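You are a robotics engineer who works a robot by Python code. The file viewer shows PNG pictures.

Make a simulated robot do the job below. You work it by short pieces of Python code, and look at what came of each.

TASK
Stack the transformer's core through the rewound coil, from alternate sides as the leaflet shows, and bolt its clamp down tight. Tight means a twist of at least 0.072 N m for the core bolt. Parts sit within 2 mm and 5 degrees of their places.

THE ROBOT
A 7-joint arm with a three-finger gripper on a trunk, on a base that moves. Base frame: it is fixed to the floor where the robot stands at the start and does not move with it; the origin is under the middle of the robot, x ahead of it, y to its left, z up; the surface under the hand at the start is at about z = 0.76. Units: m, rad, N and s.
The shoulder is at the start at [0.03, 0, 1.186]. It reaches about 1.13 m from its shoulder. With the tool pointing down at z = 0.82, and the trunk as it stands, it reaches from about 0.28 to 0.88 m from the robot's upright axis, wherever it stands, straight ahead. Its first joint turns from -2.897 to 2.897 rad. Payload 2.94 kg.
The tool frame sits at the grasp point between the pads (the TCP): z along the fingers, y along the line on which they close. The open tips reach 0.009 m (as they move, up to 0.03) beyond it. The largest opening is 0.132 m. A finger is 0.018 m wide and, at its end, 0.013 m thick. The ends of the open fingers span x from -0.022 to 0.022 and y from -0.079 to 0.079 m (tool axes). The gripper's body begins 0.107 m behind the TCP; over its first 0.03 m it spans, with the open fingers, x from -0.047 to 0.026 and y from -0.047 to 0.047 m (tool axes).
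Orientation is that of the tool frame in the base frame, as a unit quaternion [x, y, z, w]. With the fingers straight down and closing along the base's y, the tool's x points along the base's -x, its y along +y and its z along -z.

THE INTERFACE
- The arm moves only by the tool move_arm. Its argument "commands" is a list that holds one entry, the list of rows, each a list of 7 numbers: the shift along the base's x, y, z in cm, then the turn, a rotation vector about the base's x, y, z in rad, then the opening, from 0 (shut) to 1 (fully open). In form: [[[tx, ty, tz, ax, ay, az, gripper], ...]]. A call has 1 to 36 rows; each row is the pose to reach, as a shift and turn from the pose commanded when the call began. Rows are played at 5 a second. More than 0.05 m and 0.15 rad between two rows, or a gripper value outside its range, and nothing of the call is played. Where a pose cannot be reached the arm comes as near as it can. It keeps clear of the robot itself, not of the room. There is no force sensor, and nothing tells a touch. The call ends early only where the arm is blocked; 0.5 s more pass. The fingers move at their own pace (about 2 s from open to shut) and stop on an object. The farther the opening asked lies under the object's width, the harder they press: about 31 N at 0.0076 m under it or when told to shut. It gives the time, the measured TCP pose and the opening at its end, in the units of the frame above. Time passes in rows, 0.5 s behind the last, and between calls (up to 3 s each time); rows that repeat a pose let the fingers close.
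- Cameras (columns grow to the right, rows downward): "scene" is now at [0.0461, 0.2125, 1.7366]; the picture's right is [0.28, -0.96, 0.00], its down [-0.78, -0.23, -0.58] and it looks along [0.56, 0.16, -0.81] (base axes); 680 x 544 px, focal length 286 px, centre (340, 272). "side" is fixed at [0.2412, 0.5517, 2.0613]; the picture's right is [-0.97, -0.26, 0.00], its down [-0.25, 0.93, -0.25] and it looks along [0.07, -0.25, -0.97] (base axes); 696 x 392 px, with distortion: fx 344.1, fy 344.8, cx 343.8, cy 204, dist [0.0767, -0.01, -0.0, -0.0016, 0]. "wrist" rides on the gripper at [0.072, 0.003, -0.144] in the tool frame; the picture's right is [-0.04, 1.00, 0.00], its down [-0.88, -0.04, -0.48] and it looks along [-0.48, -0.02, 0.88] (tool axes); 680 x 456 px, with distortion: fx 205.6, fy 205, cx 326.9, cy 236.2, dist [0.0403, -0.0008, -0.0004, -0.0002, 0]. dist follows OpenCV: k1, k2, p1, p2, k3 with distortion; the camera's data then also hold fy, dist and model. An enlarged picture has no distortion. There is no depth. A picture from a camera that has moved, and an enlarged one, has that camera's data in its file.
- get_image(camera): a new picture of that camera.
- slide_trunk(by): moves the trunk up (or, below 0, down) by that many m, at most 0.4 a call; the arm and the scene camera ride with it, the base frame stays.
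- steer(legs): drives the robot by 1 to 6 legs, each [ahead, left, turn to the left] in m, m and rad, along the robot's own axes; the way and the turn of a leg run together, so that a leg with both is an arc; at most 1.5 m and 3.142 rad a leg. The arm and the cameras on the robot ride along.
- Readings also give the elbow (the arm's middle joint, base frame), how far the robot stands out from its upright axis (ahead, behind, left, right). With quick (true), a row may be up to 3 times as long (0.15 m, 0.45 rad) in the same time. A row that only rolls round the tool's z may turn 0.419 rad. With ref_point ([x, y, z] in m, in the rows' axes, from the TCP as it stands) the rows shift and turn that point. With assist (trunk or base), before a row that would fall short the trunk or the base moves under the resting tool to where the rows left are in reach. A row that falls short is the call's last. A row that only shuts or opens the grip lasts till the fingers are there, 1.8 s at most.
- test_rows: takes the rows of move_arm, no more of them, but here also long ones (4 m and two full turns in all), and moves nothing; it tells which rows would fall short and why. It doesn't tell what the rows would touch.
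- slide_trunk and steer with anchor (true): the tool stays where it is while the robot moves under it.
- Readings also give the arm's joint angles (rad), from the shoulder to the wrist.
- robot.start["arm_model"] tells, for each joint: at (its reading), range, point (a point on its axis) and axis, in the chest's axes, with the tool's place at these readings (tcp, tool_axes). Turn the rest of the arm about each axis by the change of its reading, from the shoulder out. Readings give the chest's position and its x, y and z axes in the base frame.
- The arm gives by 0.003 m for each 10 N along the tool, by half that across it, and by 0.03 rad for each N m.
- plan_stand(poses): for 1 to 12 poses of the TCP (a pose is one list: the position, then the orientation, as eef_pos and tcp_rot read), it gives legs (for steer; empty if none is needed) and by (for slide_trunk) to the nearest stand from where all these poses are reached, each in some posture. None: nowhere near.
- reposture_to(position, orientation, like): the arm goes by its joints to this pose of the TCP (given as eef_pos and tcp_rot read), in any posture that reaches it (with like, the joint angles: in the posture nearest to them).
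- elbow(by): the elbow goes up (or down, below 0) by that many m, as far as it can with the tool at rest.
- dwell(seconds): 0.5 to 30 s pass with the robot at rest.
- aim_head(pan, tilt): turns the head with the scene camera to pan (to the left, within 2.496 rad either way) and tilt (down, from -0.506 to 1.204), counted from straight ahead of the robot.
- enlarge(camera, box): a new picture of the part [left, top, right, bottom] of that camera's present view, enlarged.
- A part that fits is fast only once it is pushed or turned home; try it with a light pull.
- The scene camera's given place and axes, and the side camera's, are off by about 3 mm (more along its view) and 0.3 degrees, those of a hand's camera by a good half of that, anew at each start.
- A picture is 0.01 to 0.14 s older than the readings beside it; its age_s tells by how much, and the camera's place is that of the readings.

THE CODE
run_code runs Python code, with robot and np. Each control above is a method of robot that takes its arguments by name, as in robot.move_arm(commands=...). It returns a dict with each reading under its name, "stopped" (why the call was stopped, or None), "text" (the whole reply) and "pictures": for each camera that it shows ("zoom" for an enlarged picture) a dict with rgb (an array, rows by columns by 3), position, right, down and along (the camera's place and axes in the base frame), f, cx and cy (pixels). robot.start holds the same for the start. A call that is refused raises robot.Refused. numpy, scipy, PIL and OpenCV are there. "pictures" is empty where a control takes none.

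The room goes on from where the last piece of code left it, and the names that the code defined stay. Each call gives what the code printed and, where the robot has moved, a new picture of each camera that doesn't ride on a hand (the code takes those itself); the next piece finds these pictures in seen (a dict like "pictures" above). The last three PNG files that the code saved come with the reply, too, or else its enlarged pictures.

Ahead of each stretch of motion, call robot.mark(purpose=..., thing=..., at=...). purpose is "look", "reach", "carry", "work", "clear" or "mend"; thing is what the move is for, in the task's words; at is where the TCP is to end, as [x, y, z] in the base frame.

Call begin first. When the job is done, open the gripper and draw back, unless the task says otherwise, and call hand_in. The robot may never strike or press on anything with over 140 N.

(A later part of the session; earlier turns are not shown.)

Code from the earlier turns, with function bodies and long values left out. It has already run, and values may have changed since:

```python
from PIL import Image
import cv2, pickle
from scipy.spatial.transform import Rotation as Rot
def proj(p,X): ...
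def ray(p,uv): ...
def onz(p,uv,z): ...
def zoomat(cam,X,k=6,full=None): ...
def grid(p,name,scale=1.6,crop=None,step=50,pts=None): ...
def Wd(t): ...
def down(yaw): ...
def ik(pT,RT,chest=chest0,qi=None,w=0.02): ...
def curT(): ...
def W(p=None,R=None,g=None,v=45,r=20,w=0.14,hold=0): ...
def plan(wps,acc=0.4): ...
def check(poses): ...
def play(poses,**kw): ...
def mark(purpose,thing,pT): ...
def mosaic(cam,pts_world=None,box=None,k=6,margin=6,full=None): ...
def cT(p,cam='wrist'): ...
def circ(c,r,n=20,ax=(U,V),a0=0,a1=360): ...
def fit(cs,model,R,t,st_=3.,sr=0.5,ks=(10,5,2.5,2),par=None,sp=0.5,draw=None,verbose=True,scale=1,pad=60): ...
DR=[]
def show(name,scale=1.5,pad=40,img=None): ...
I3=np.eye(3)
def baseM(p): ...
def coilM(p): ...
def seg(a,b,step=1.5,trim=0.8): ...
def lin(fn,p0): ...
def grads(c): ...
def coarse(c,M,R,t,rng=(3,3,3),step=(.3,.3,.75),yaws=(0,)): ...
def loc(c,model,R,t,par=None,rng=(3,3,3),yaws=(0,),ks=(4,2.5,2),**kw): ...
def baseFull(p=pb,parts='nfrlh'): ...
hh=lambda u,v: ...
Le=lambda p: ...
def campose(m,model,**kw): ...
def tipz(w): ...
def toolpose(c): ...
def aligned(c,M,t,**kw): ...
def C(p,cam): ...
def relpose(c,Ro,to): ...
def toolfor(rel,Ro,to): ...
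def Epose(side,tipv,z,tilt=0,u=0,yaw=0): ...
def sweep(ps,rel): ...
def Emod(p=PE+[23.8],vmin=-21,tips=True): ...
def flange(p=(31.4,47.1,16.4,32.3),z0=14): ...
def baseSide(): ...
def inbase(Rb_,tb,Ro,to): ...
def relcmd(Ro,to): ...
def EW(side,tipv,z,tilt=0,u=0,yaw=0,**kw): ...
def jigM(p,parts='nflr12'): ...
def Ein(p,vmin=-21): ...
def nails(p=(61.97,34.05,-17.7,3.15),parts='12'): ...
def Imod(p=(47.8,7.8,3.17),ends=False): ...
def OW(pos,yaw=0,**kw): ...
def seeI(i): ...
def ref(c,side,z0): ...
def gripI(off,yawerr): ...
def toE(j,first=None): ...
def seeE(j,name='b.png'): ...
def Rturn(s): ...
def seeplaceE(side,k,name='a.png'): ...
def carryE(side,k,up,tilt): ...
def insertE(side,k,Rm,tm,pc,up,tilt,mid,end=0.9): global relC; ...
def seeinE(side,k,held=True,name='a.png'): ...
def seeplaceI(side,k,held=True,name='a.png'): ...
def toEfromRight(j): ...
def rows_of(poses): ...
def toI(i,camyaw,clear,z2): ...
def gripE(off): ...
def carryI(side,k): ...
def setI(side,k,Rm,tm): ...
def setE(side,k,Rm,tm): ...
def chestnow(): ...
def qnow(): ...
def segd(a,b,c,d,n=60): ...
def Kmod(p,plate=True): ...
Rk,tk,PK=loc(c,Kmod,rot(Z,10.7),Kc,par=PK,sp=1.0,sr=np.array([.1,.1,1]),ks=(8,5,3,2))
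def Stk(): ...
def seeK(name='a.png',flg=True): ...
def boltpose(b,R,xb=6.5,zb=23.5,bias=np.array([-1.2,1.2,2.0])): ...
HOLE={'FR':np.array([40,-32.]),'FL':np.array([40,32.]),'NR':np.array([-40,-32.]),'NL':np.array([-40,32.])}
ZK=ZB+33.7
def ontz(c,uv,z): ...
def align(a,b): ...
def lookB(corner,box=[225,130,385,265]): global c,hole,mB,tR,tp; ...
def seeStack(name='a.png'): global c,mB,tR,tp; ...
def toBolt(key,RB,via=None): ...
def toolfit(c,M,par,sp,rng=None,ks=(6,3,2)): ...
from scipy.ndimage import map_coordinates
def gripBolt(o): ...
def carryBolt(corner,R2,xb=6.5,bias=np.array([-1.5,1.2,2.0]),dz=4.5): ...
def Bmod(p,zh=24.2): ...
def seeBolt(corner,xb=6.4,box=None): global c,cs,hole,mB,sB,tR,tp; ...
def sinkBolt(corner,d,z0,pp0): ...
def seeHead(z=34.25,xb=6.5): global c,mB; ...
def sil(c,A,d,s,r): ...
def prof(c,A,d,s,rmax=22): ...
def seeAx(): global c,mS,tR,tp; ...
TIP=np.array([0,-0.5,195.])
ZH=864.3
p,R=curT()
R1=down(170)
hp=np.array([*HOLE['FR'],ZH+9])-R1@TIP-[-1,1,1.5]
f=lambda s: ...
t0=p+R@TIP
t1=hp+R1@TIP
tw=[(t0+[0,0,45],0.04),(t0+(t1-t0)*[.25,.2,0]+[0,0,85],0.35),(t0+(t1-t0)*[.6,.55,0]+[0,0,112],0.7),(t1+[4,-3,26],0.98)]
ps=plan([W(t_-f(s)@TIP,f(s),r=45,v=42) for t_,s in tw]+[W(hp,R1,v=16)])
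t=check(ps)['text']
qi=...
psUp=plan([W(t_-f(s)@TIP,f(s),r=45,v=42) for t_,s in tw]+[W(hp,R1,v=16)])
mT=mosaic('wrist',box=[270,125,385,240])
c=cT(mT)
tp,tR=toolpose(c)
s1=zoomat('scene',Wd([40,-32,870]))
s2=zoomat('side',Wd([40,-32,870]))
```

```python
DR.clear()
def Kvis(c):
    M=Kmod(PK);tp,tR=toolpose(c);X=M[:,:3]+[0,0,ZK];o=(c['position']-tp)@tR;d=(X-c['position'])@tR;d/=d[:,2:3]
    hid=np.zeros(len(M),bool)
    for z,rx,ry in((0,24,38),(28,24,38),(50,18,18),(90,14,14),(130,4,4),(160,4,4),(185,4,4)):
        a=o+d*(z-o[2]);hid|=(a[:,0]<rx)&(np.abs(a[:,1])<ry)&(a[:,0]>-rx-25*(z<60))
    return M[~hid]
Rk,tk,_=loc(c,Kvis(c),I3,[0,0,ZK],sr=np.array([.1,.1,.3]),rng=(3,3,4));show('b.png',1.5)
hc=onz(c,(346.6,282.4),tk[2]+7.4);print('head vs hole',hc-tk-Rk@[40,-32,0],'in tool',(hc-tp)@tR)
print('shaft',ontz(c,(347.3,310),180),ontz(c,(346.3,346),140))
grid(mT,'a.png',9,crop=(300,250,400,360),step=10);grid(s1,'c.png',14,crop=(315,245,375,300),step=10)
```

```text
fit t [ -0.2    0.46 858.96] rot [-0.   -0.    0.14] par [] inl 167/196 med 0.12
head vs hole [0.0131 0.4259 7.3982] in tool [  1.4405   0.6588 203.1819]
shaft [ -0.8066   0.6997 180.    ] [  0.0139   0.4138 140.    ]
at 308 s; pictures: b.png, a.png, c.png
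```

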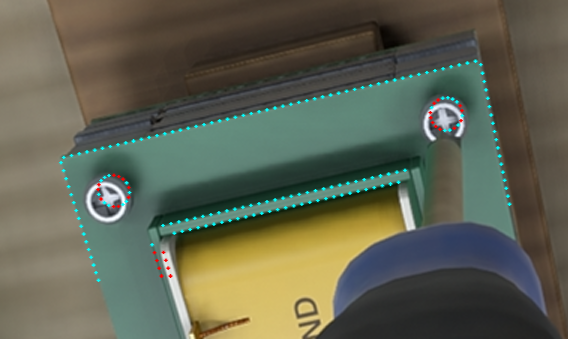

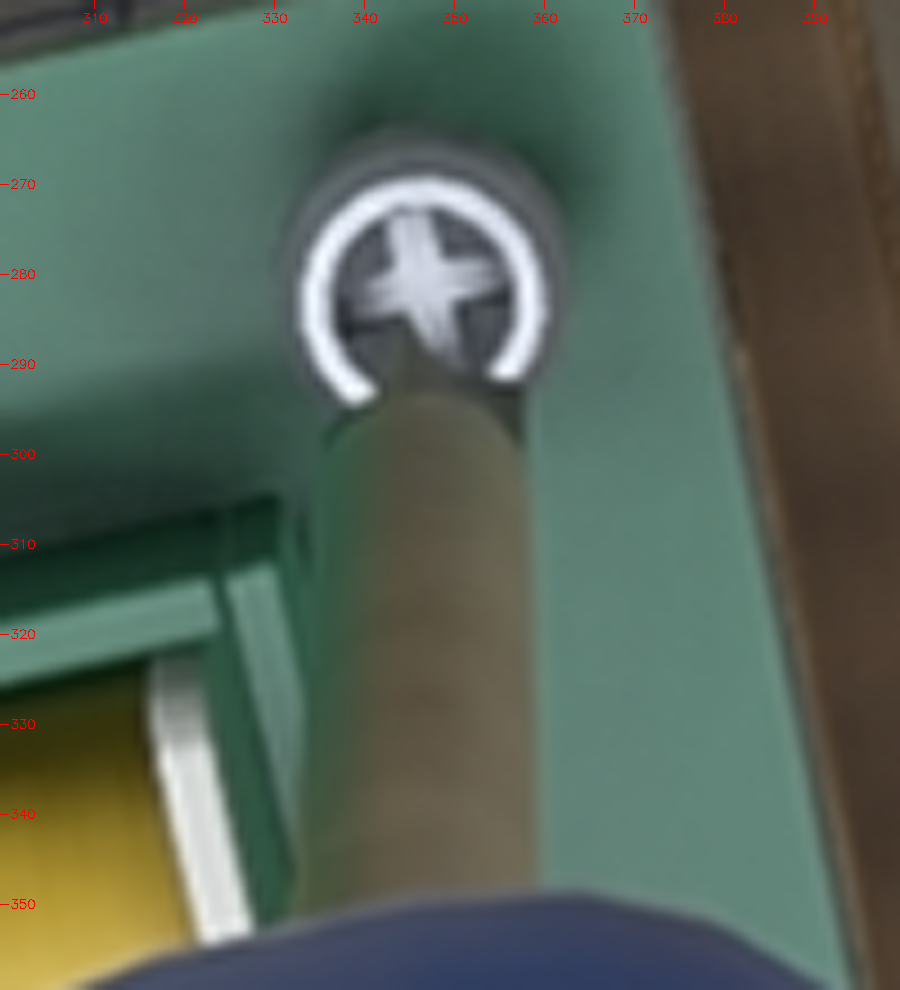

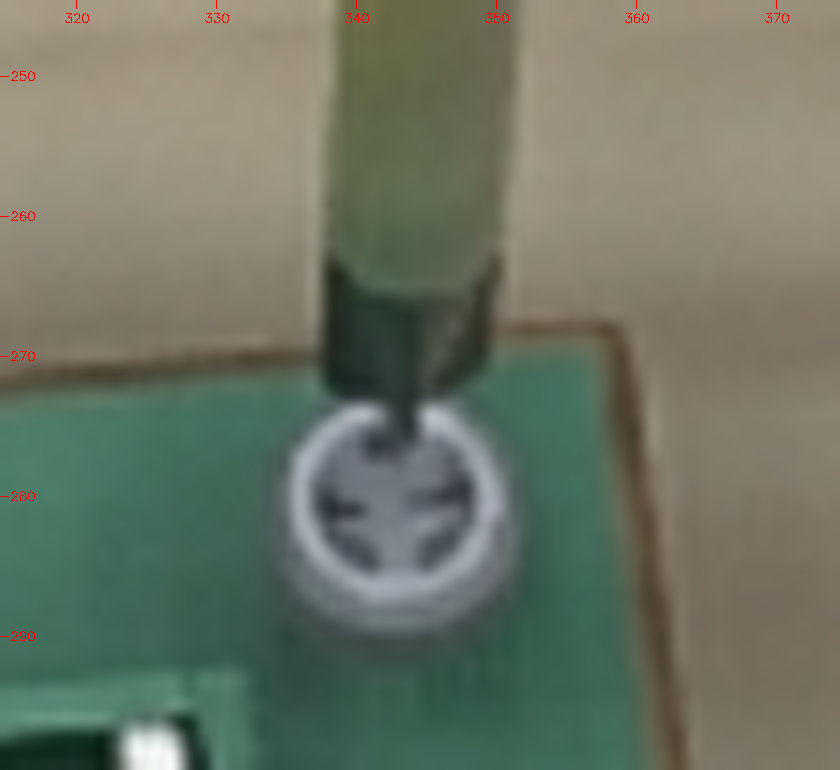

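```python
TIP=np.array([0.9,0.6,195.])
def lookT(corner,tag=''):
    global mT,c,tp,tR,s1,s2,tk,Rk
    mT=mosaic('wrist',box=[270,125,385,240]);c=cT(mT);tp,tR=toolpose(c);DR.clear()
    Rk,tk,_=loc(c,Kvis(c),I3,[0,0,ZK+1],sr=np.array([.1,.1,.3]),rng=(3,3,4),verbose=False);hole=tk+Rk@[*HOLE[corner],0];o=(hole-tp)@tR;print('hole in tool',o.round(2),'clamp yaw',round(Rot.from_matrix(Rk).as_rotvec(degrees=True)[2],2))
    X=Wd([*HOLE[corner],866]);s1=zoomat('scene',X);s2=zoomat('side',X);ims=[grid(mT,None,5,crop=(296,245,396,345),step=20)]
    for s,cam in((s1,'scene'),(s2,'side')):
        u,v=proj(C(s,cam),X)[0].astype(int);ims.append(grid(s,None,10,crop=(u-25,v-30,u+25,v+20),step=10))
    top=np.hstack(ims);bot=grid(mT,None,2,crop=(0,150,680,680))[:,:1500] if tag=='full' else grid(mT,None,2.2,crop=(190,440,500,560))
    pad=np.zeros((bot.shape[0],1500,3),np.uint8);pad[:,:bot.shape[1]]=bot;Image.fromarray(np.vstack([top,pad])).save('a.png');return o
p,R=curT();mark('work','core bolt',p+[0,0,-12])
play(plan([W(p+[0,0,-6],v=5,r=1),W(p+[0,0,-12],v=3)]));o=lookT('FR')
```

```text
t=309.0 cmd [  40.91  -33.49 1054.8 ] err [-0.3  2.4  2.1] rot [ 0.21  0.3  -0.19] w=32.3/24.0 q=[-0.7  -0.2   0.52  1.81  0.    1.02 -2.66] stop=None
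hole in tool [  1.37   1.13 198.94] clamp yaw 0.1
at 309 s; pictures: scene, side, a.png
```

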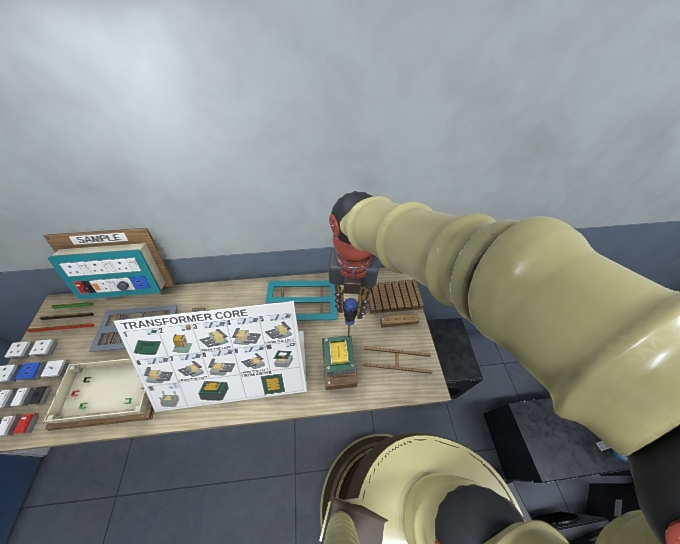

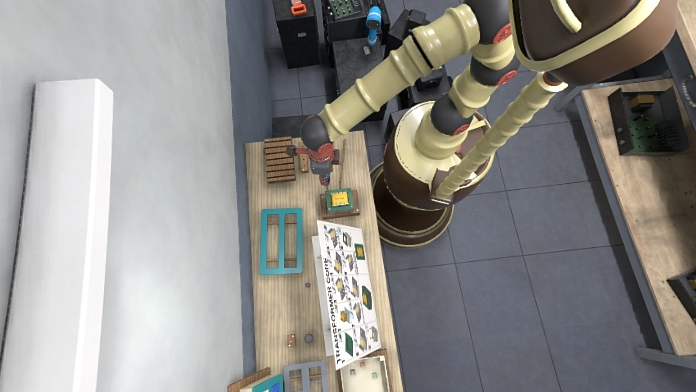

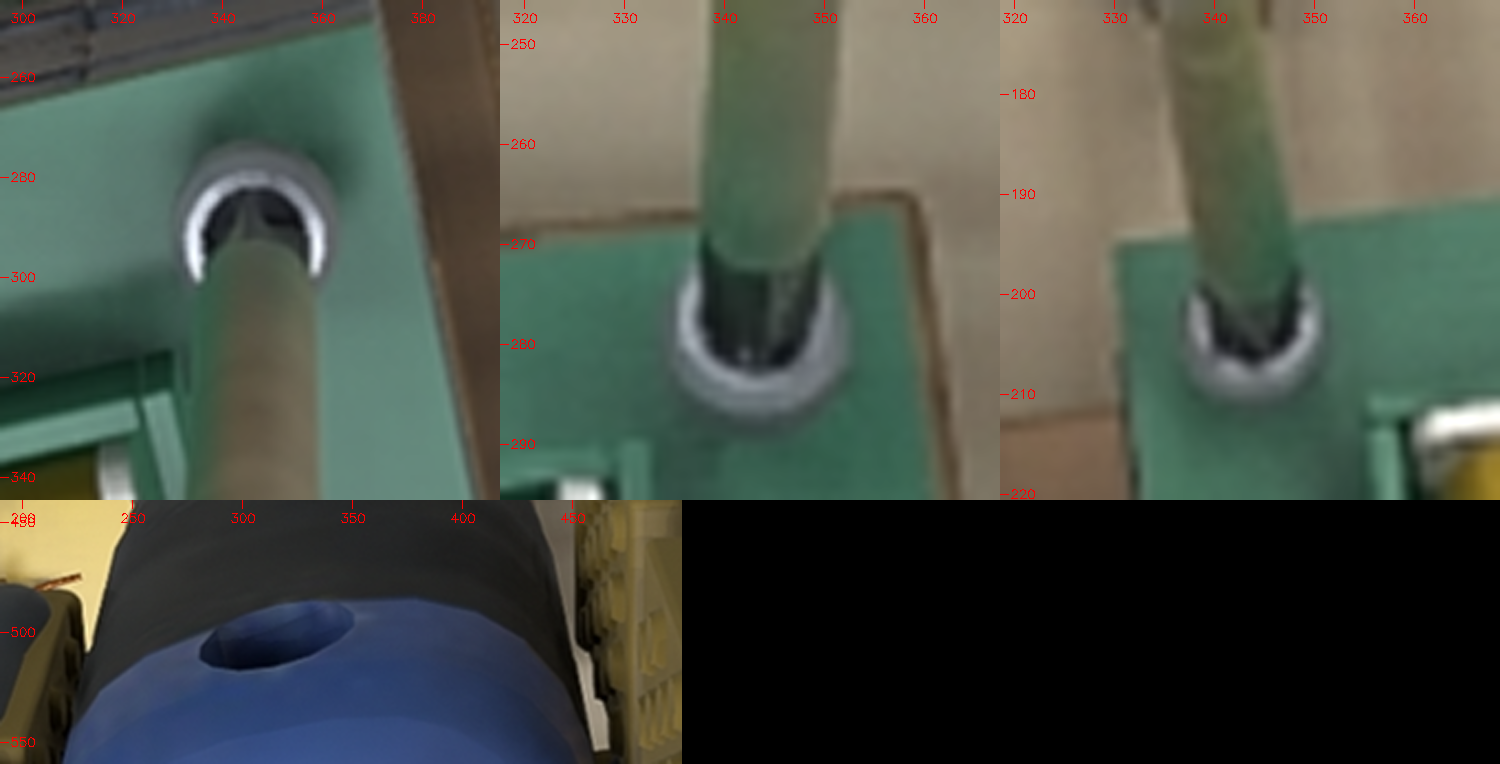

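```python
TIP=np.array([1.2,0.55,195.])
p,R=curT();ST=dict(tip=p+R@TIP,yaw=170.,g=24)
def tpose(tip,yaw): R=down(yaw);return (tip-R@TIP,R,ST['g'])
def rollrows(z0,z1,y0,y1,xy=None):
    "smooth roll from yaw y0 to y1 about the tip, tip height from z0 to z1"
    xy=ST['tip'][:2] if xy is None else xy;A=abs(y1-y0);n=max(1,int(np.ceil(A/23.5+0.9)));w=np.ones(n)
    if n>2: w[0]=w[-1]=0.55
    s=np.cumsum(w)/w.sum();return [tpose(np.array([*xy,z0+(z1-z0)*k]),y0+(y1-y0)*k) for k in s]
z=ST['tip'][2];ps=[tpose(ST['tip']+[0,0,-2],170)]+rollrows(z-2,z-3,170,-100)
print(np.round(rows_of(ps),3)[[0,1,2,7,-1]])
play(ps);ST['tip'][2]=z-3;ST['yaw']=-100.;o=lookT('FR')
```

```text
[[ 0.     0.    -0.2    0.     0.     0.     0.182]
 [ 0.009  0.027 -0.205  0.     0.    -0.214  0.182]
 [ 0.039  0.068 -0.213  0.     0.    -0.604  0.182]
 [ 0.252  0.019 -0.254 -0.    -0.    -2.551  0.182]
 [ 0.1   -0.157 -0.3   -0.    -0.    -4.712  0.182]]
t=312.2 cmd [  41.25  -35.33 1051.8 ] err [-1.3  3.3  4.2] rot [-0.01  0.26  0.06] w=32.3/24.0 q=[-0.7  -0.2   0.5   1.82  0.    1.02  2.06] stop=None
hole in tool [  1.7    1.02 199.6 ] clamp yaw 0.03
at 312 s; pictures: scene, side, a.png
```

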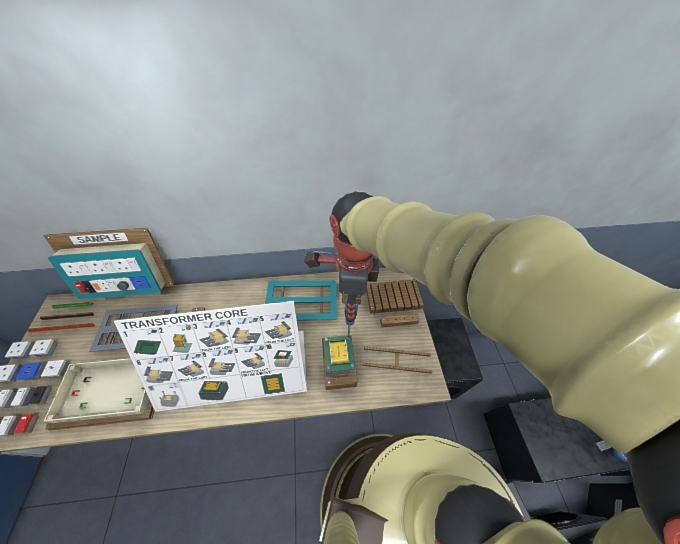

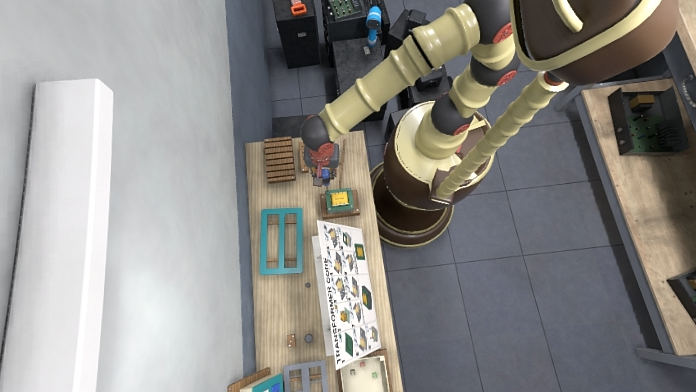

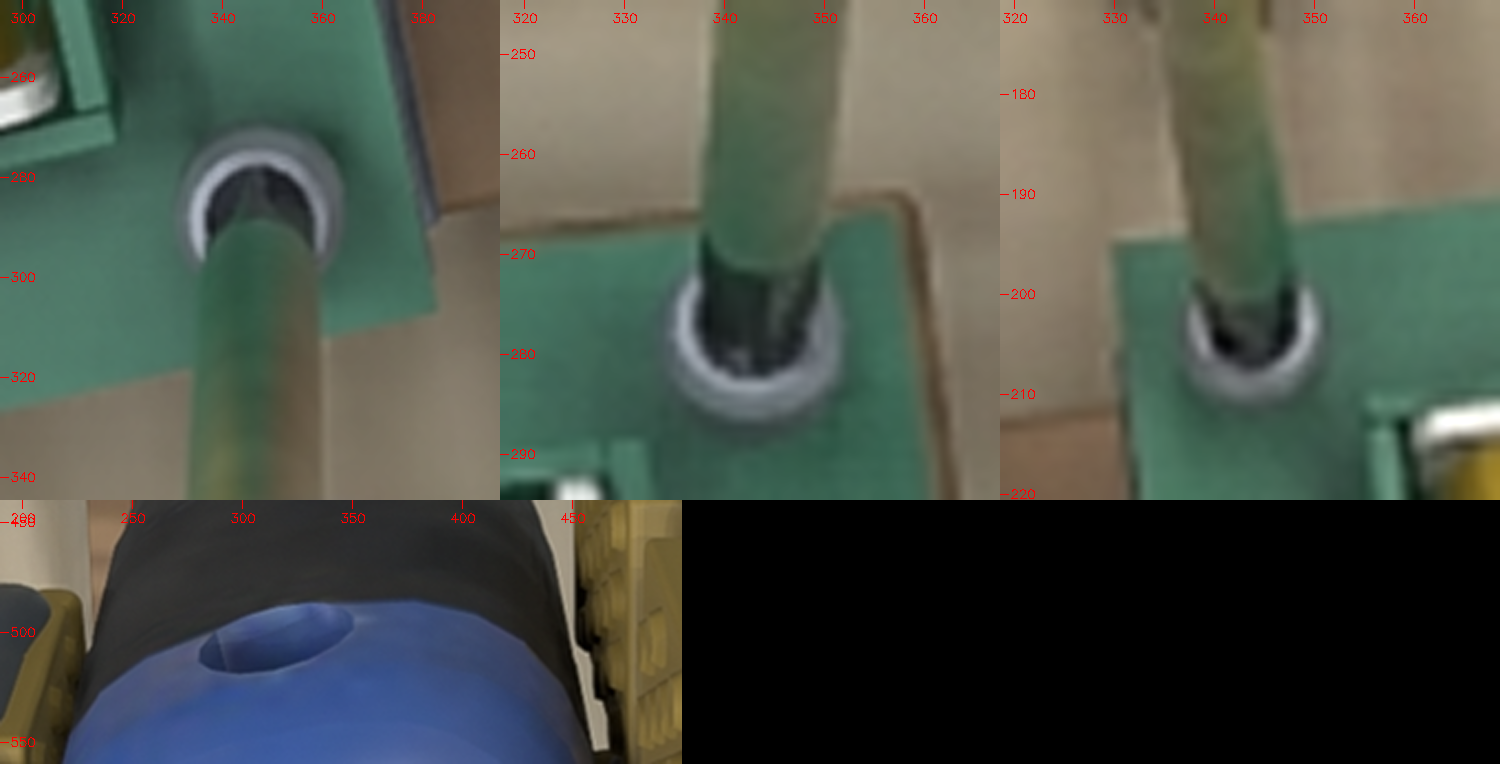

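```python
def heads(which=('FR','FL','NL','NR'),wrist=True,draw=True):
    "bolt head centres against the clamp, from the three cameras"
    cams=[]
    for cam in('scene','side'):
        s=zoomat(cam,Wd([0,0,860]));cams.append((cam,cT(s,cam)))
    if wrist: cams.append(('wrist',cT(mosaic('wrist',box=[255,125,400,240]))))
    obs={k:[] for k in which};tiles=[]
    for cam,c_ in cams:
        M=Kvis(c_) if cam=='wrist' else Kmod(PK);DR.clear()
        R_,t_,_=loc(c_,M,I3,[0,0,ZK],sr=np.array([.03,.03,.2]),st_=2.,rng=(4,4,4) if cam=='wrist' else (4,4,1),verbose=False,ks=(3,2,1.5))
        G=c_['blur'].mean(2);f=lambda a:map_coordinates(G,[a[:,1],a[:,0]],order=1,mode='nearest');row=[]
        for k in which:
            X0=t_+R_@[*HOLE[k],6.0];ring=lambda r:proj(c_,circ(X0,r,40)[:,:3]);a,b,d_=ring(3.25),ring(2.3),ring(4.15);u0=proj(c_,X0)[0]
            sc=lambda d:np.mean(2*f(a+d)-f(b+d)-f(d_+d))
            best=max(((sc(np.array([x,y])),x,y) for x in np.arange(-5,5.1,.5) for y in np.arange(-5,5.1,.5)))
            best=max(((sc(np.array([x,y])),x,y) for x in best[1]+np.arange(-.5,.51,.1) for y in best[2]+np.arange(-.5,.51,.1)))
            uv=u0+best[1:];H,Wi=G.shape;inside=20<uv[0]<Wi-20 and 20<uv[1]<H-20
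            if best[0]>28 and inside: obs[k].append((R_.T@(c_['position']-t_),R_.T@ray(c_,uv),cam))
            hw=24 if cam=='wrist' else 15;u,v=np.clip(uv,hw+1,[Wi-hw-1,H-hw-1]).astype(int)
            im=cv2.resize(grid(c_,None,240/(2*hw),crop=(u-hw,v-hw,u+hw,v+hw),step=1000,pts=[uv]),(240,240));cv2.putText(im,f'{k} {cam} {best[0]:.0f}',(3,14),0,.5,(255,0,0),1);row.append(im)
        tiles.append(np.hstack(row))
    out={}
    for k in which:
        if len(obs[k])<2: print(k,'seen by',[o_[2] for o_ in obs[k]]);continue
        A=sum(I3-np.outer(d,d) for _,d,_ in obs[k]);b=sum((I3-np.outer(d,d))@o_ for o_,d,_ in obs[k]);X=np.linalg.solve(A,b);out[k]=X-[*HOLE[k],0]
        print(k,out[k].round(2),[(n,round(np.linalg.norm(np.cross(X-o_,d)),2)) for o_,d,n in obs[k]])
    if draw: Image.fromarray(np.vstack(tiles)).save('b.png')
    return out
z=ST['tip'][2];ps=[tpose(ST['tip']+[0,0,6],-100),tpose(ST['tip']+[0,0,11],-100)]+rollrows(z+11,z+11,-100,170)
play(ps);ST['yaw']=170.;o=lookT('FR');hh=heads()
```

```text
t=316.3 cmd [  40.91  -33.49 1062.8 ] err [-1.7  0.1  0.8] rot [ 0.1   0.33 -0.3 ] w=32.3/24.0 q=[-0.7  -0.2   0.48  1.82  0.    1.03 -2.65] stop=None
hole in tool [  2.93  -1.11 207.35] clamp yaw 0.06
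FR [-0.14  0.29  7.21] [('scene', np.float64(0.08)), ('side', np.float64(0.11)), ('wrist', np.float64(0.07))]
FL [-0.18  0.3   7.67] [('scene', np.float64(0.09)), ('side', np.float64(0.07)), ('wrist', np.float64(0.08))]
NL [-0.16  0.2   7.62] [('scene', np.float64(0.02)), ('side', np.float64(0.02))]
NR [-0.16  0.21  7.66] [('scene', np.float64(0.01)), ('side', np.float64(0.01))]
at 316 s; pictures: scene, side, a.png, b.png
```

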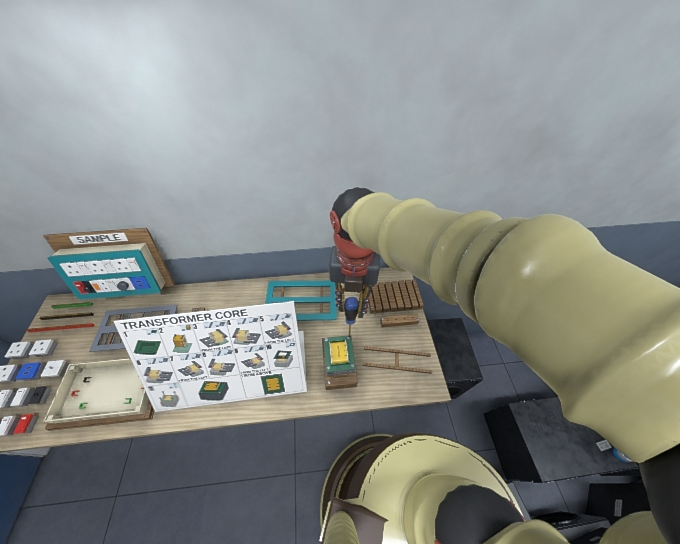

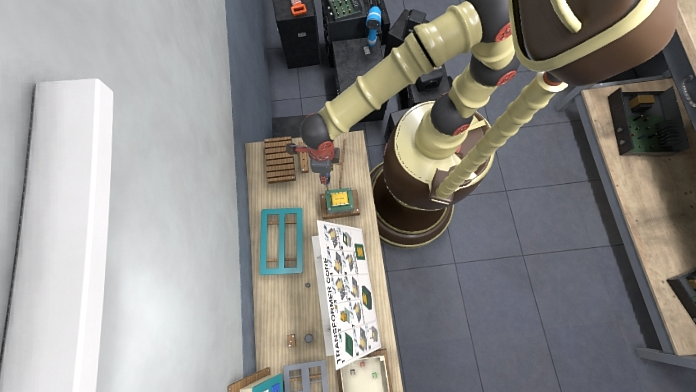

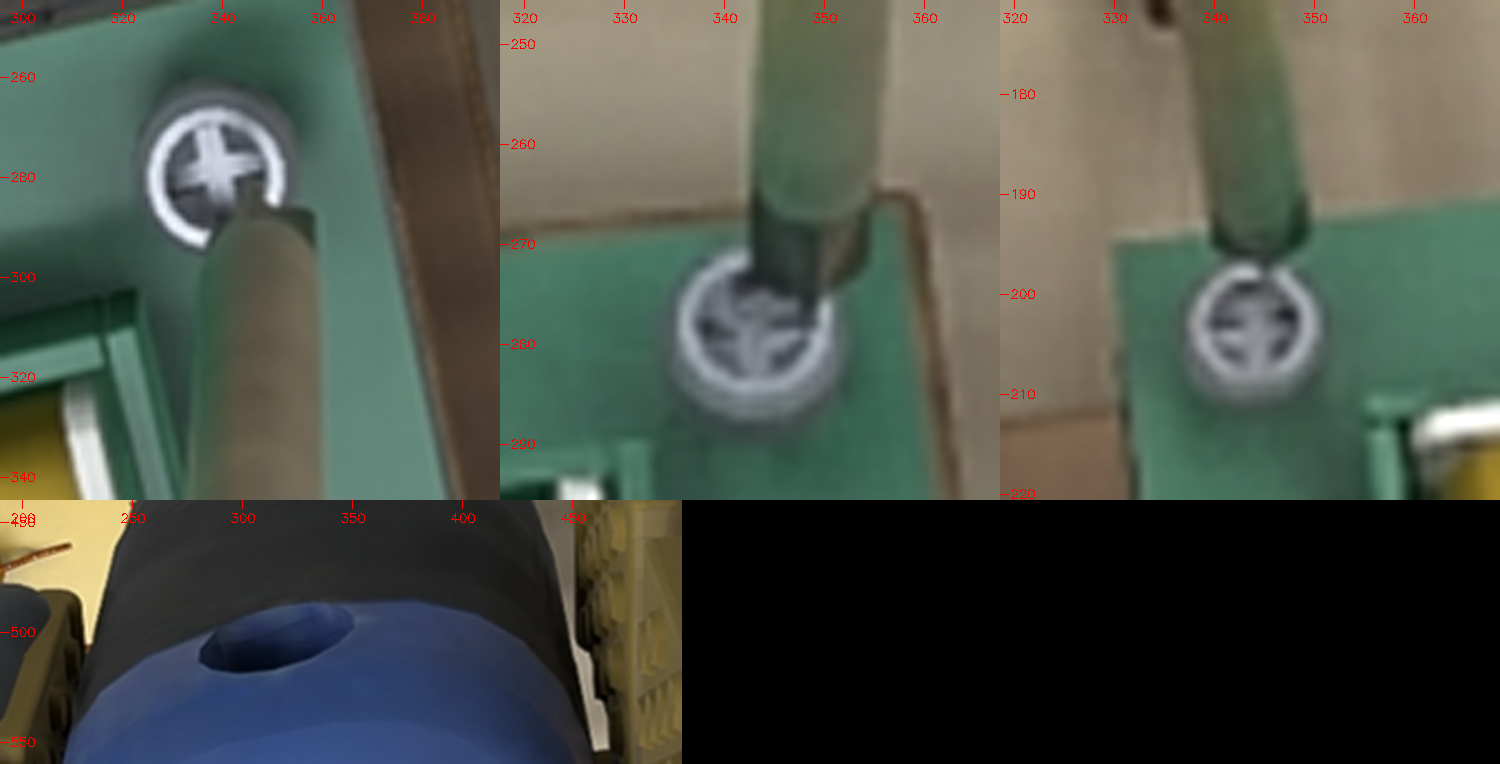

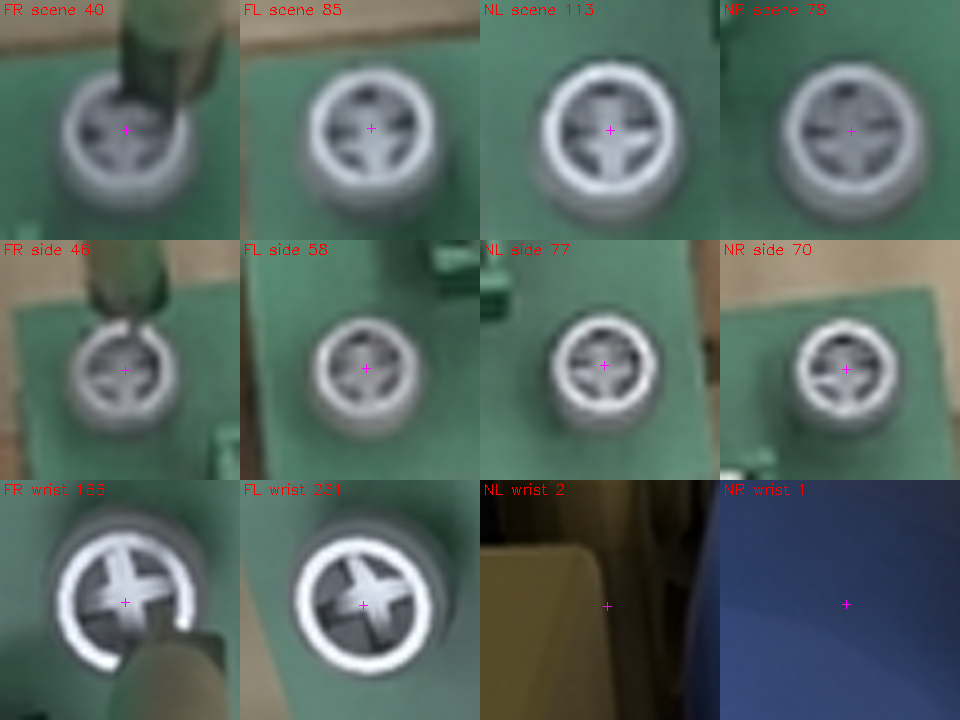

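```python
def ringfit(c_,X0,span=12,arc=None):
    G=c_['blur'].mean(2);f=lambda a:map_coordinates(G,[a[:,1],a[:,0]],order=1,mode='nearest');tp,tR=toolpose(c_)
    ring=lambda r:proj(c_,circ(X0,r,40,ax=(tR[:,0],tR[:,1]),a0=-115,a1=118)[:,:3]);a,b,d_=ring(3.25),ring(2.45),ring(4.1)
    sc=lambda d:np.mean(np.minimum(f(a+d)-f(b+d),1.5*(f(a+d)-f(d_+d))))
    best=max(((sc(np.array([x,y])),x,y) for x in np.arange(-span,span+.1,1) for y in np.arange(-span,span+.1,1)))
    best=max(((sc(np.array([x,y])),x,y) for x in best[1]+np.arange(-1,1.01,.2) for y in best[2]+np.arange(-1,1.01,.2)))
    return proj(c_,X0)[0]+best[1:],best[0]
def shaftfit(c_,x0):
    "tip's place in the tool from the edge of the black point and the collar"
    G=c_['blur'];tp,tR=toolpose(c_);f=lambda a,i:map_coordinates(G[...,i],[a[:,1],a[:,0]],order=1,mode='nearest')
    P_=lambda X:proj(c_,X@tR.T+tp)
    # collar: blue outline
    blue=G[...,2]-G[...,0];m=(blue>22)&(G[...,2]>G[...,1]+14);u0,v0=P_(np.array([[12,0,88.]]))[0].astype(int)
    cols=np.arange(u0-40,u0+41);top=[]
    for u in cols:
        col=(G[v0-25:v0+45,u,2]-G[v0-25:v0+45,u,1]);k=np.argmax(col>14);top.append(v0-25+k-1+(14-col[k-1])/max(col[k]-col[k-1],1e-3))
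    top=np.array(top);a=np.polyfit(cols-u0,top,2);return u0-a[1]/2/a[0],np.polyval(a,-a[1]/2/a[0]),top.mean(),a[1]
def measT(corner,draw=True):
    global mT,c,tp,tR,tk,Rk
    mT=mosaic('wrist',box=[270,125,385,240]);c=cT(mT);tp,tR=toolpose(c);DR.clear()
    Rk,tk,_=loc(c,Kvis(c),I3,[0,0,ZK+1],sr=np.array([.1,.1,.3]),rng=(4,4,4),verbose=False)
    X0=tk+Rk@[HOLE[corner][0]-.16,HOLE[corner][1]+.26,HZ[corner]];uv,s=ringfit(c,X0,span=4)
    o=(X0-tp)@tR;h_=ontz(c,uv,o[2]);sh=shaftfit(c,None)
    if draw: grid(mT,'a.png',5,crop=(266,235,426,425),step=20,pts=[uv,sh[:2]])
    return o,h_,s,sh
HZ=dict(FR=7.21,FL=7.65,NL=7.65,NR=7.65)
print(measT('FR'))
```

```text
(array([  2.6862,  -1.3338, 200.1152]), array([  2.6654,  -1.396 , 200.1152]), np.float32(84.33015), (np.float64(356.62080381848193), np.float64(347.83592335748517), np.float64(351.5717683373778), np.float64(-0.14761264625509377)))
at 316 s; pictures: a.png
```

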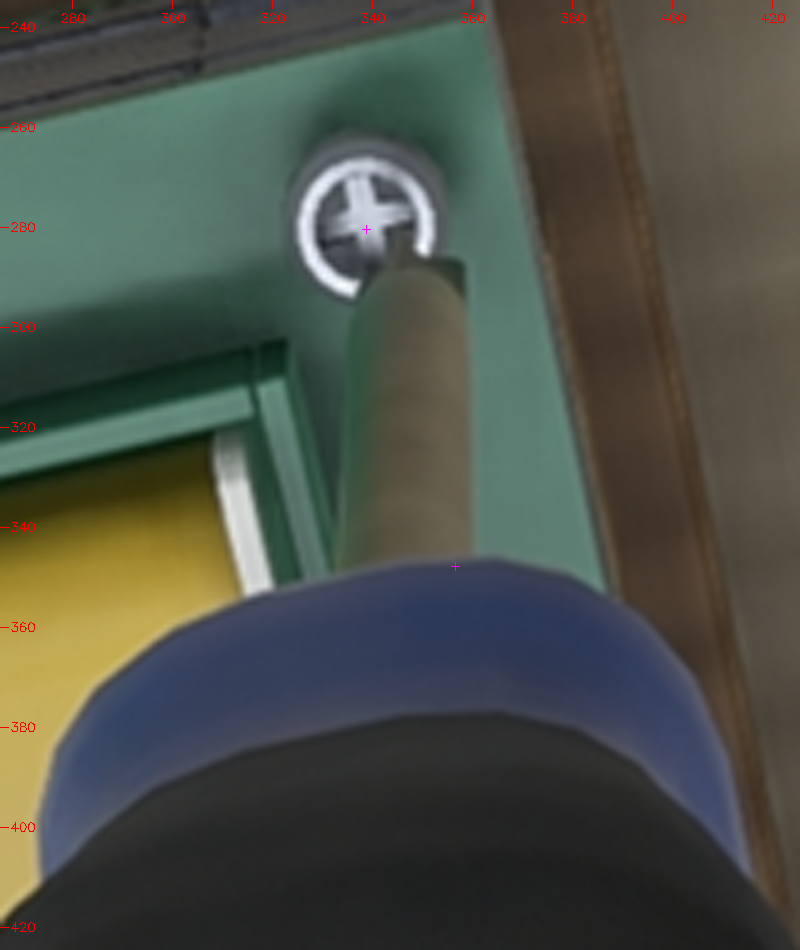

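```python
TIP=np.array([2.45,0.7,195.]);SEAT=191.5
def seat(corner,h_,gain=0.85,press=1.5):
    p,R=curT();e=R@np.array([h_[0]-TIP[0],h_[1]-TIP[1],0])*gain;t0=p+R@TIP;dz=h_[2]-SEAT;y=ST['yaw']
    t1=t0+[e[0],e[1],0];ST['tip']=t1+[0,0,-dz-press];free=max(dz-5.5,0)
    return [tpose(t0+e*.7+[0,0,-free*.4],y),tpose(t1+[0,0,-free],y),tpose(t1+[0,0,-dz+2],y),tpose(ST['tip'],y)]
o,h_,s,sh=measT('FR',False);play(seat('FR',h_));print(measT('FR'))
```

```text
t=317.4 cmd [  41.4   -31.77 1052.69] err [-1.3  1.1  3.2] rot [ 0.32  0.27 -0.41] w=32.3/24.0 q=[-0.7  -0.19  0.5   1.83  0.01  1.01 -2.65] stop=None
(array([  2.3299,   1.145 , 190.7047]), array([  2.3755,   0.8048, 190.7047]), np.float32(93.836235), (np.float64(357.3162355638968), np.float64(347.6006440255557), np.float64(351.3317456815024), np.float64(-0.14978119399513756)))
at 317 s; pictures: scene, side, a.png
```

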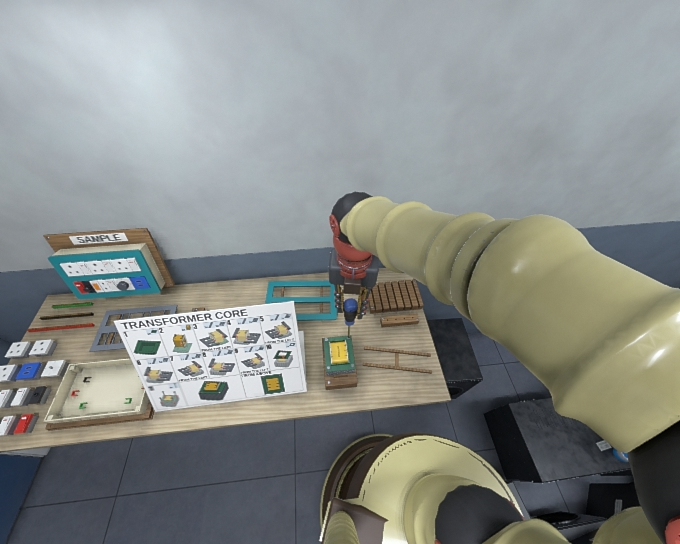

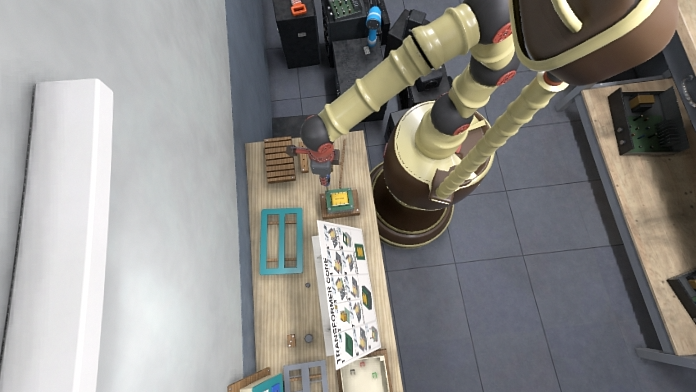

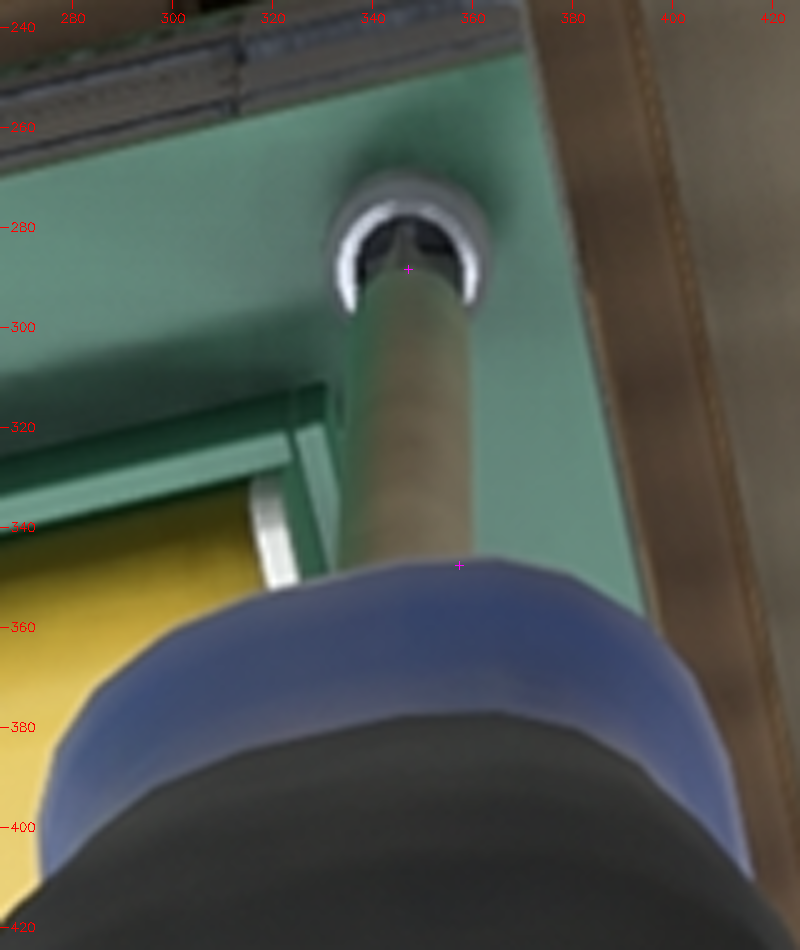

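```python
LOG=[]
def stroke(corner,deg=270,down_=1.0):
    global TIP
    z=ST['tip'][2];y=ST['yaw'];play(rollrows(z,z-down_,y,y-deg));ST['tip'][2]=z-down_;ST['yaw']=y-deg
    o,h_,s,sh=measT(corner);print('  end of stroke: head in tool',h_.round(2),round(s),'collar',np.round(sh[:3],1));return h_,s
def back(y=170.,lift=9.5):
    z=ST['tip'][2];y0=ST['yaw'];play([tpose(ST['tip']+[0,0,lift*.55],y0),tpose(ST['tip']+[0,0,lift],y0)]+rollrows(z+lift,z+lift,y0,y));ST['yaw']=y
h_,s=stroke('FR');back();hh=heads(('FR','FL'));HZ['FR']=hh['FR'][2];print(measT('FR',False))
```

```text
t=320.4 cmd [  42.58  -35.18 1051.69] err [0.1 1.5 4.1] rot [-0.3   1.01  0.06] w=32.3/24.0 q=[-0.69 -0.18  0.48  1.82  0.    1.03  2.05] stop=None
  end of stroke: head in tool [  4.68   1.41 191.88] 64 collar [359.3 342.1 346. ]
t=323.9 cmd [  41.4   -31.77 1061.19] err [-1.7  1.9  0.6] rot [-0.08  0.14 -0.19] w=32.3/24.0 q=[-0.7  -0.19  0.48  1.83  0.    1.02 -2.65] stop=None
FR [-0.11  0.32  6.37] [('scene', np.float64(0.07)), ('side', np.float64(0.12)), ('wrist', np.float64(0.17))]
FL [-0.14  0.3   7.66] [('scene', np.float64(0.04)), ('side', np.float64(0.05)), ('wrist', np.float64(0.04))]
(array([  2.0186,   0.0748, 198.1826]), array([  2.1116,   0.0169, 198.1826]), np.float32(65.30758), (np.float64(358.5170866789645), np.float64(342.75134869110053), np.float64(346.5941868429015), np.float64(-0.15773672307788913)))
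at 324 s; pictures: scene, side, a.png, b.png
```

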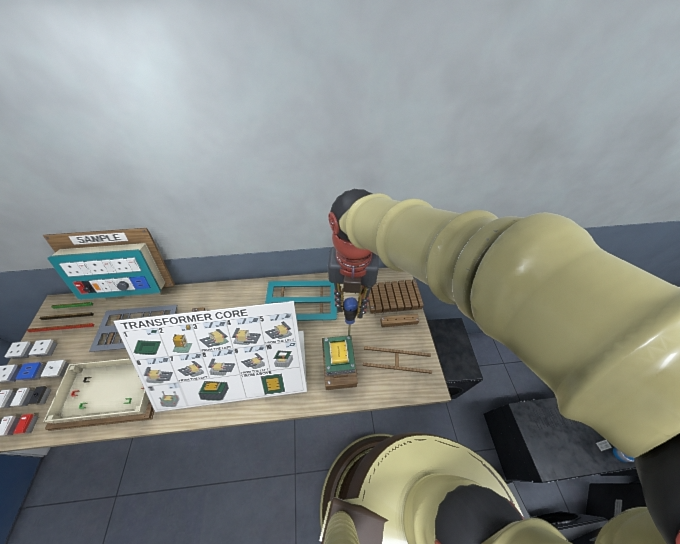

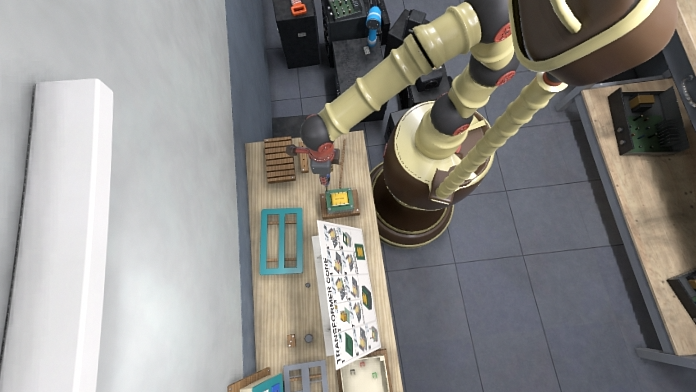

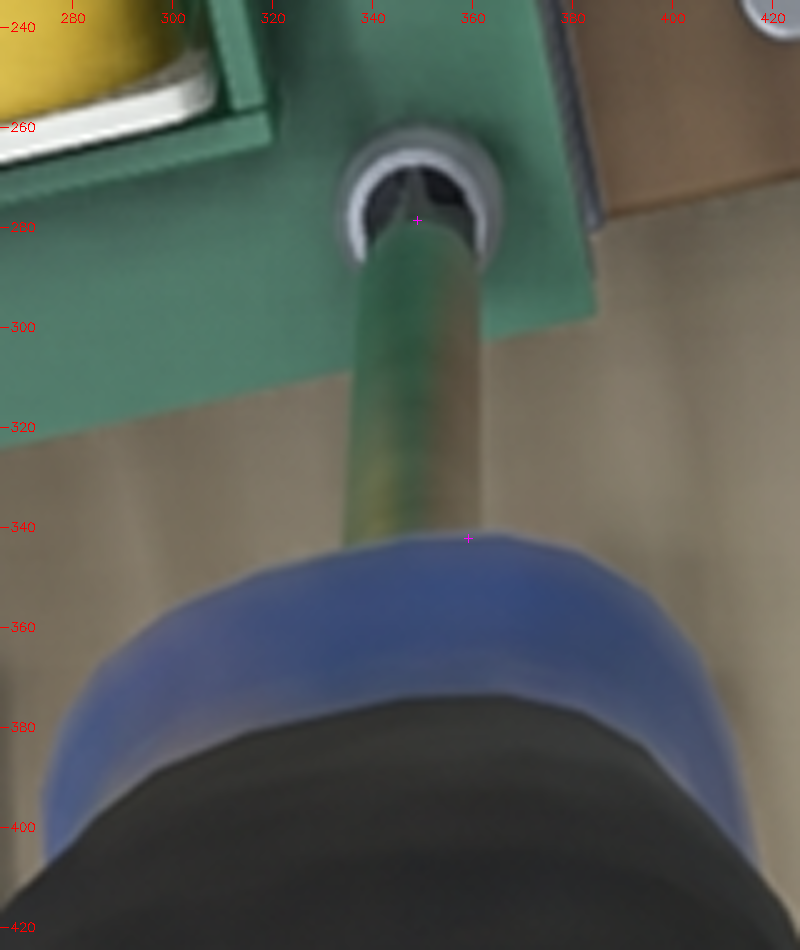

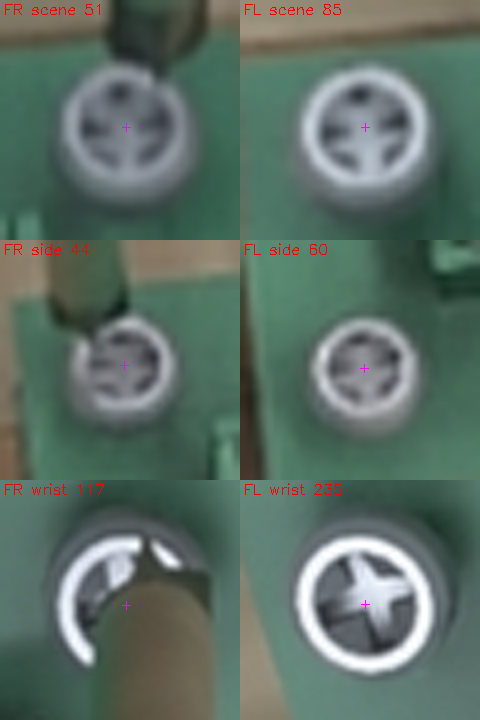

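```python
TIPm=np.array([4.55,1.2]);TIP=np.array([0,0,195.])
def seat(corner,h_,gain=0.9,press=1.5,centre=1.0):
    p,R=curT();e=R@np.array([h_[0]-TIPm[0],h_[1]-TIPm[1],0])*gain;e[2]=0;t0=p+R@TIP;dz=h_[2]-SEAT;y=ST['yaw']
    t1=t0+e;t2=t1+[0,0,-dz-press];free=max(dz-5.3,0);cc=R@np.array([TIPm[0],TIPm[1]-0.4,0])*centre;cc[2]=0
    ps=[tpose(t0+e*.7+[0,0,-free*.4],y),tpose(t1+[0,0,-free],y),tpose(t1+[0,0,-dz+2],y),tpose(t2,y)]
    if np.linalg.norm(cc)>0.8:
        n=int(np.ceil(np.linalg.norm(cc)/2));ps+=[tpose(t2+cc*(i+1)/n,y) for i in range(n)];t2=t2+cc
    ST['tip']=t2;return ps
o,h_,s,sh=measT('FR',False);play(seat('FR',h_));print(measT('FR'))
```

```text
t=325.7 cmd [  43.78  -31.94 1053.11] err [-0.6  1.1  2.9] rot [ 0.16  0.55 -0.41] w=32.3/24.0 q=[-0.7  -0.18  0.48  1.83  0.    1.02 -2.65] stop=None
(array([  0.4862,   0.8829, 191.1546]), array([  0.4768,   0.5947, 191.1546]), np.float32(93.14888), (np.float64(356.57046416236494), np.float64(350.1619838598627), np.float64(353.8233159678007), np.float64(-0.1444891785473353)))
at 326 s; pictures: scene, side, a.png
```

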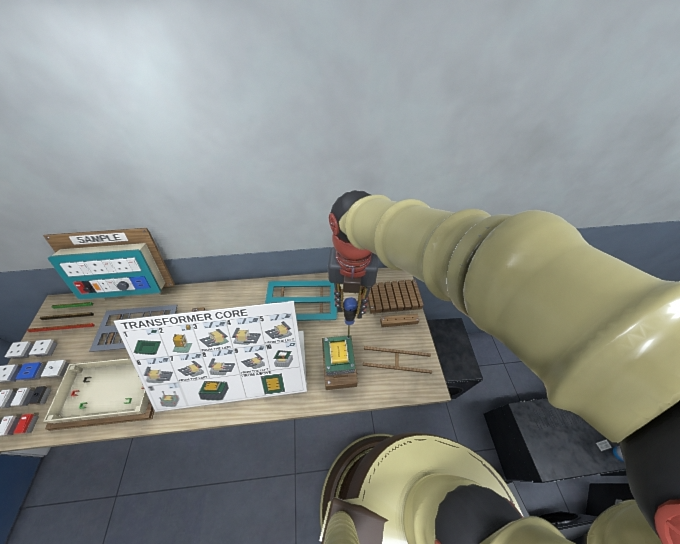

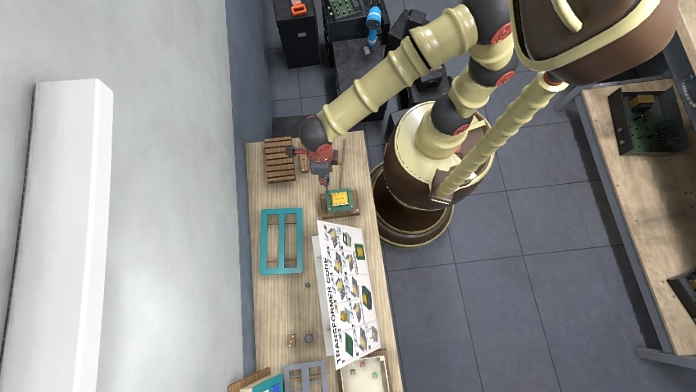

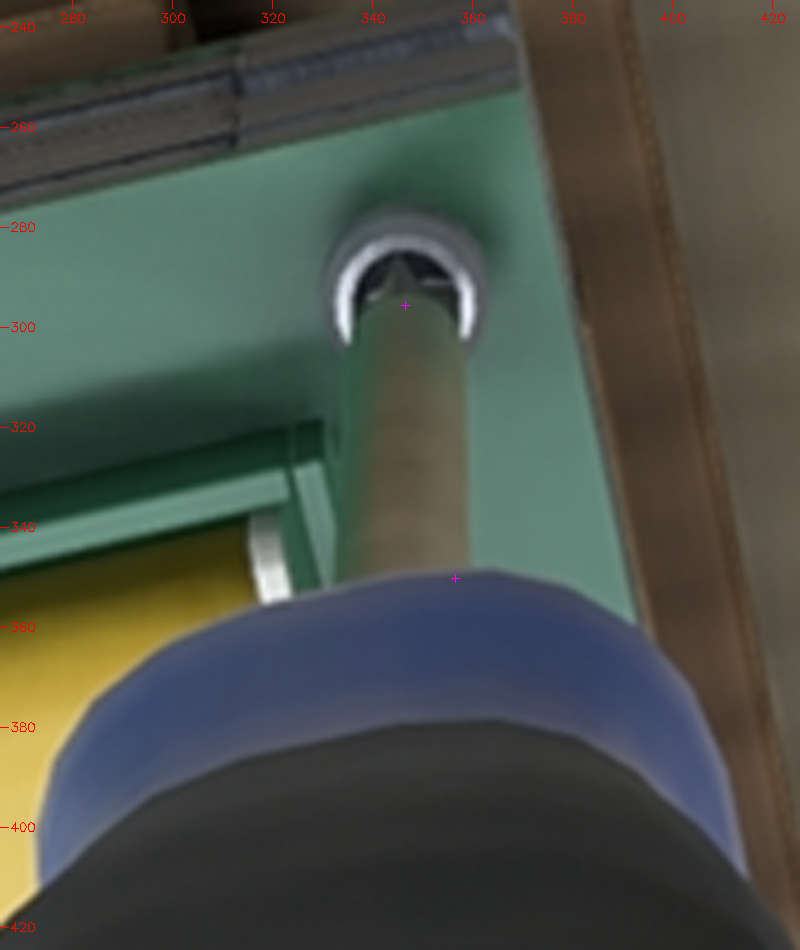

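```python
h_,s=stroke('FR',down_=0.8);back();hh=heads(('FR','FL'));HZ['FR']=hh['FR'][2];print(measT('FR',False))
```

```text
t=329.0 cmd [  43.78  -31.94 1052.31] err [-0.3  1.6  2.5] rot [-0.13  0.71 -0.51] w=32.3/24.0 q=[-0.7  -0.17  0.48  1.83  0.    1.02  2.07] stop=None
  end of stroke: head in tool [  0.45   0.52 191.97] 57 collar [356.9 349.7 353.3]
t=332.5 cmd [  43.78  -31.94 1061.81] err [0.2 1.1 1.5] rot [-0.11  0.03 -0.19] w=32.3/24.0 q=[-0.7  -0.18  0.46  1.83 -0.    1.02 -2.65] stop=None
FR [-0.14  0.34  5.94] [('scene', np.float64(0.05)), ('side', np.float64(0.05)), ('wrist', np.float64(0.09))]
FL [-0.15  0.3   7.64] [('scene', np.float64(0.07)), ('side', np.float64(0.04)), ('wrist', np.float64(0.07))]
(array([ -0.7517,   0.2345, 199.8353]), array([ -0.7885,   0.1647, 199.8353]), np.float32(82.5786), (np.float64(356.4236231423419), np.float64(350.0936981709569), np.float64(353.77799575818403), np.float64(-0.1448597759183812)))
at 332 s; pictures: scene, side, a.png, b.png
```

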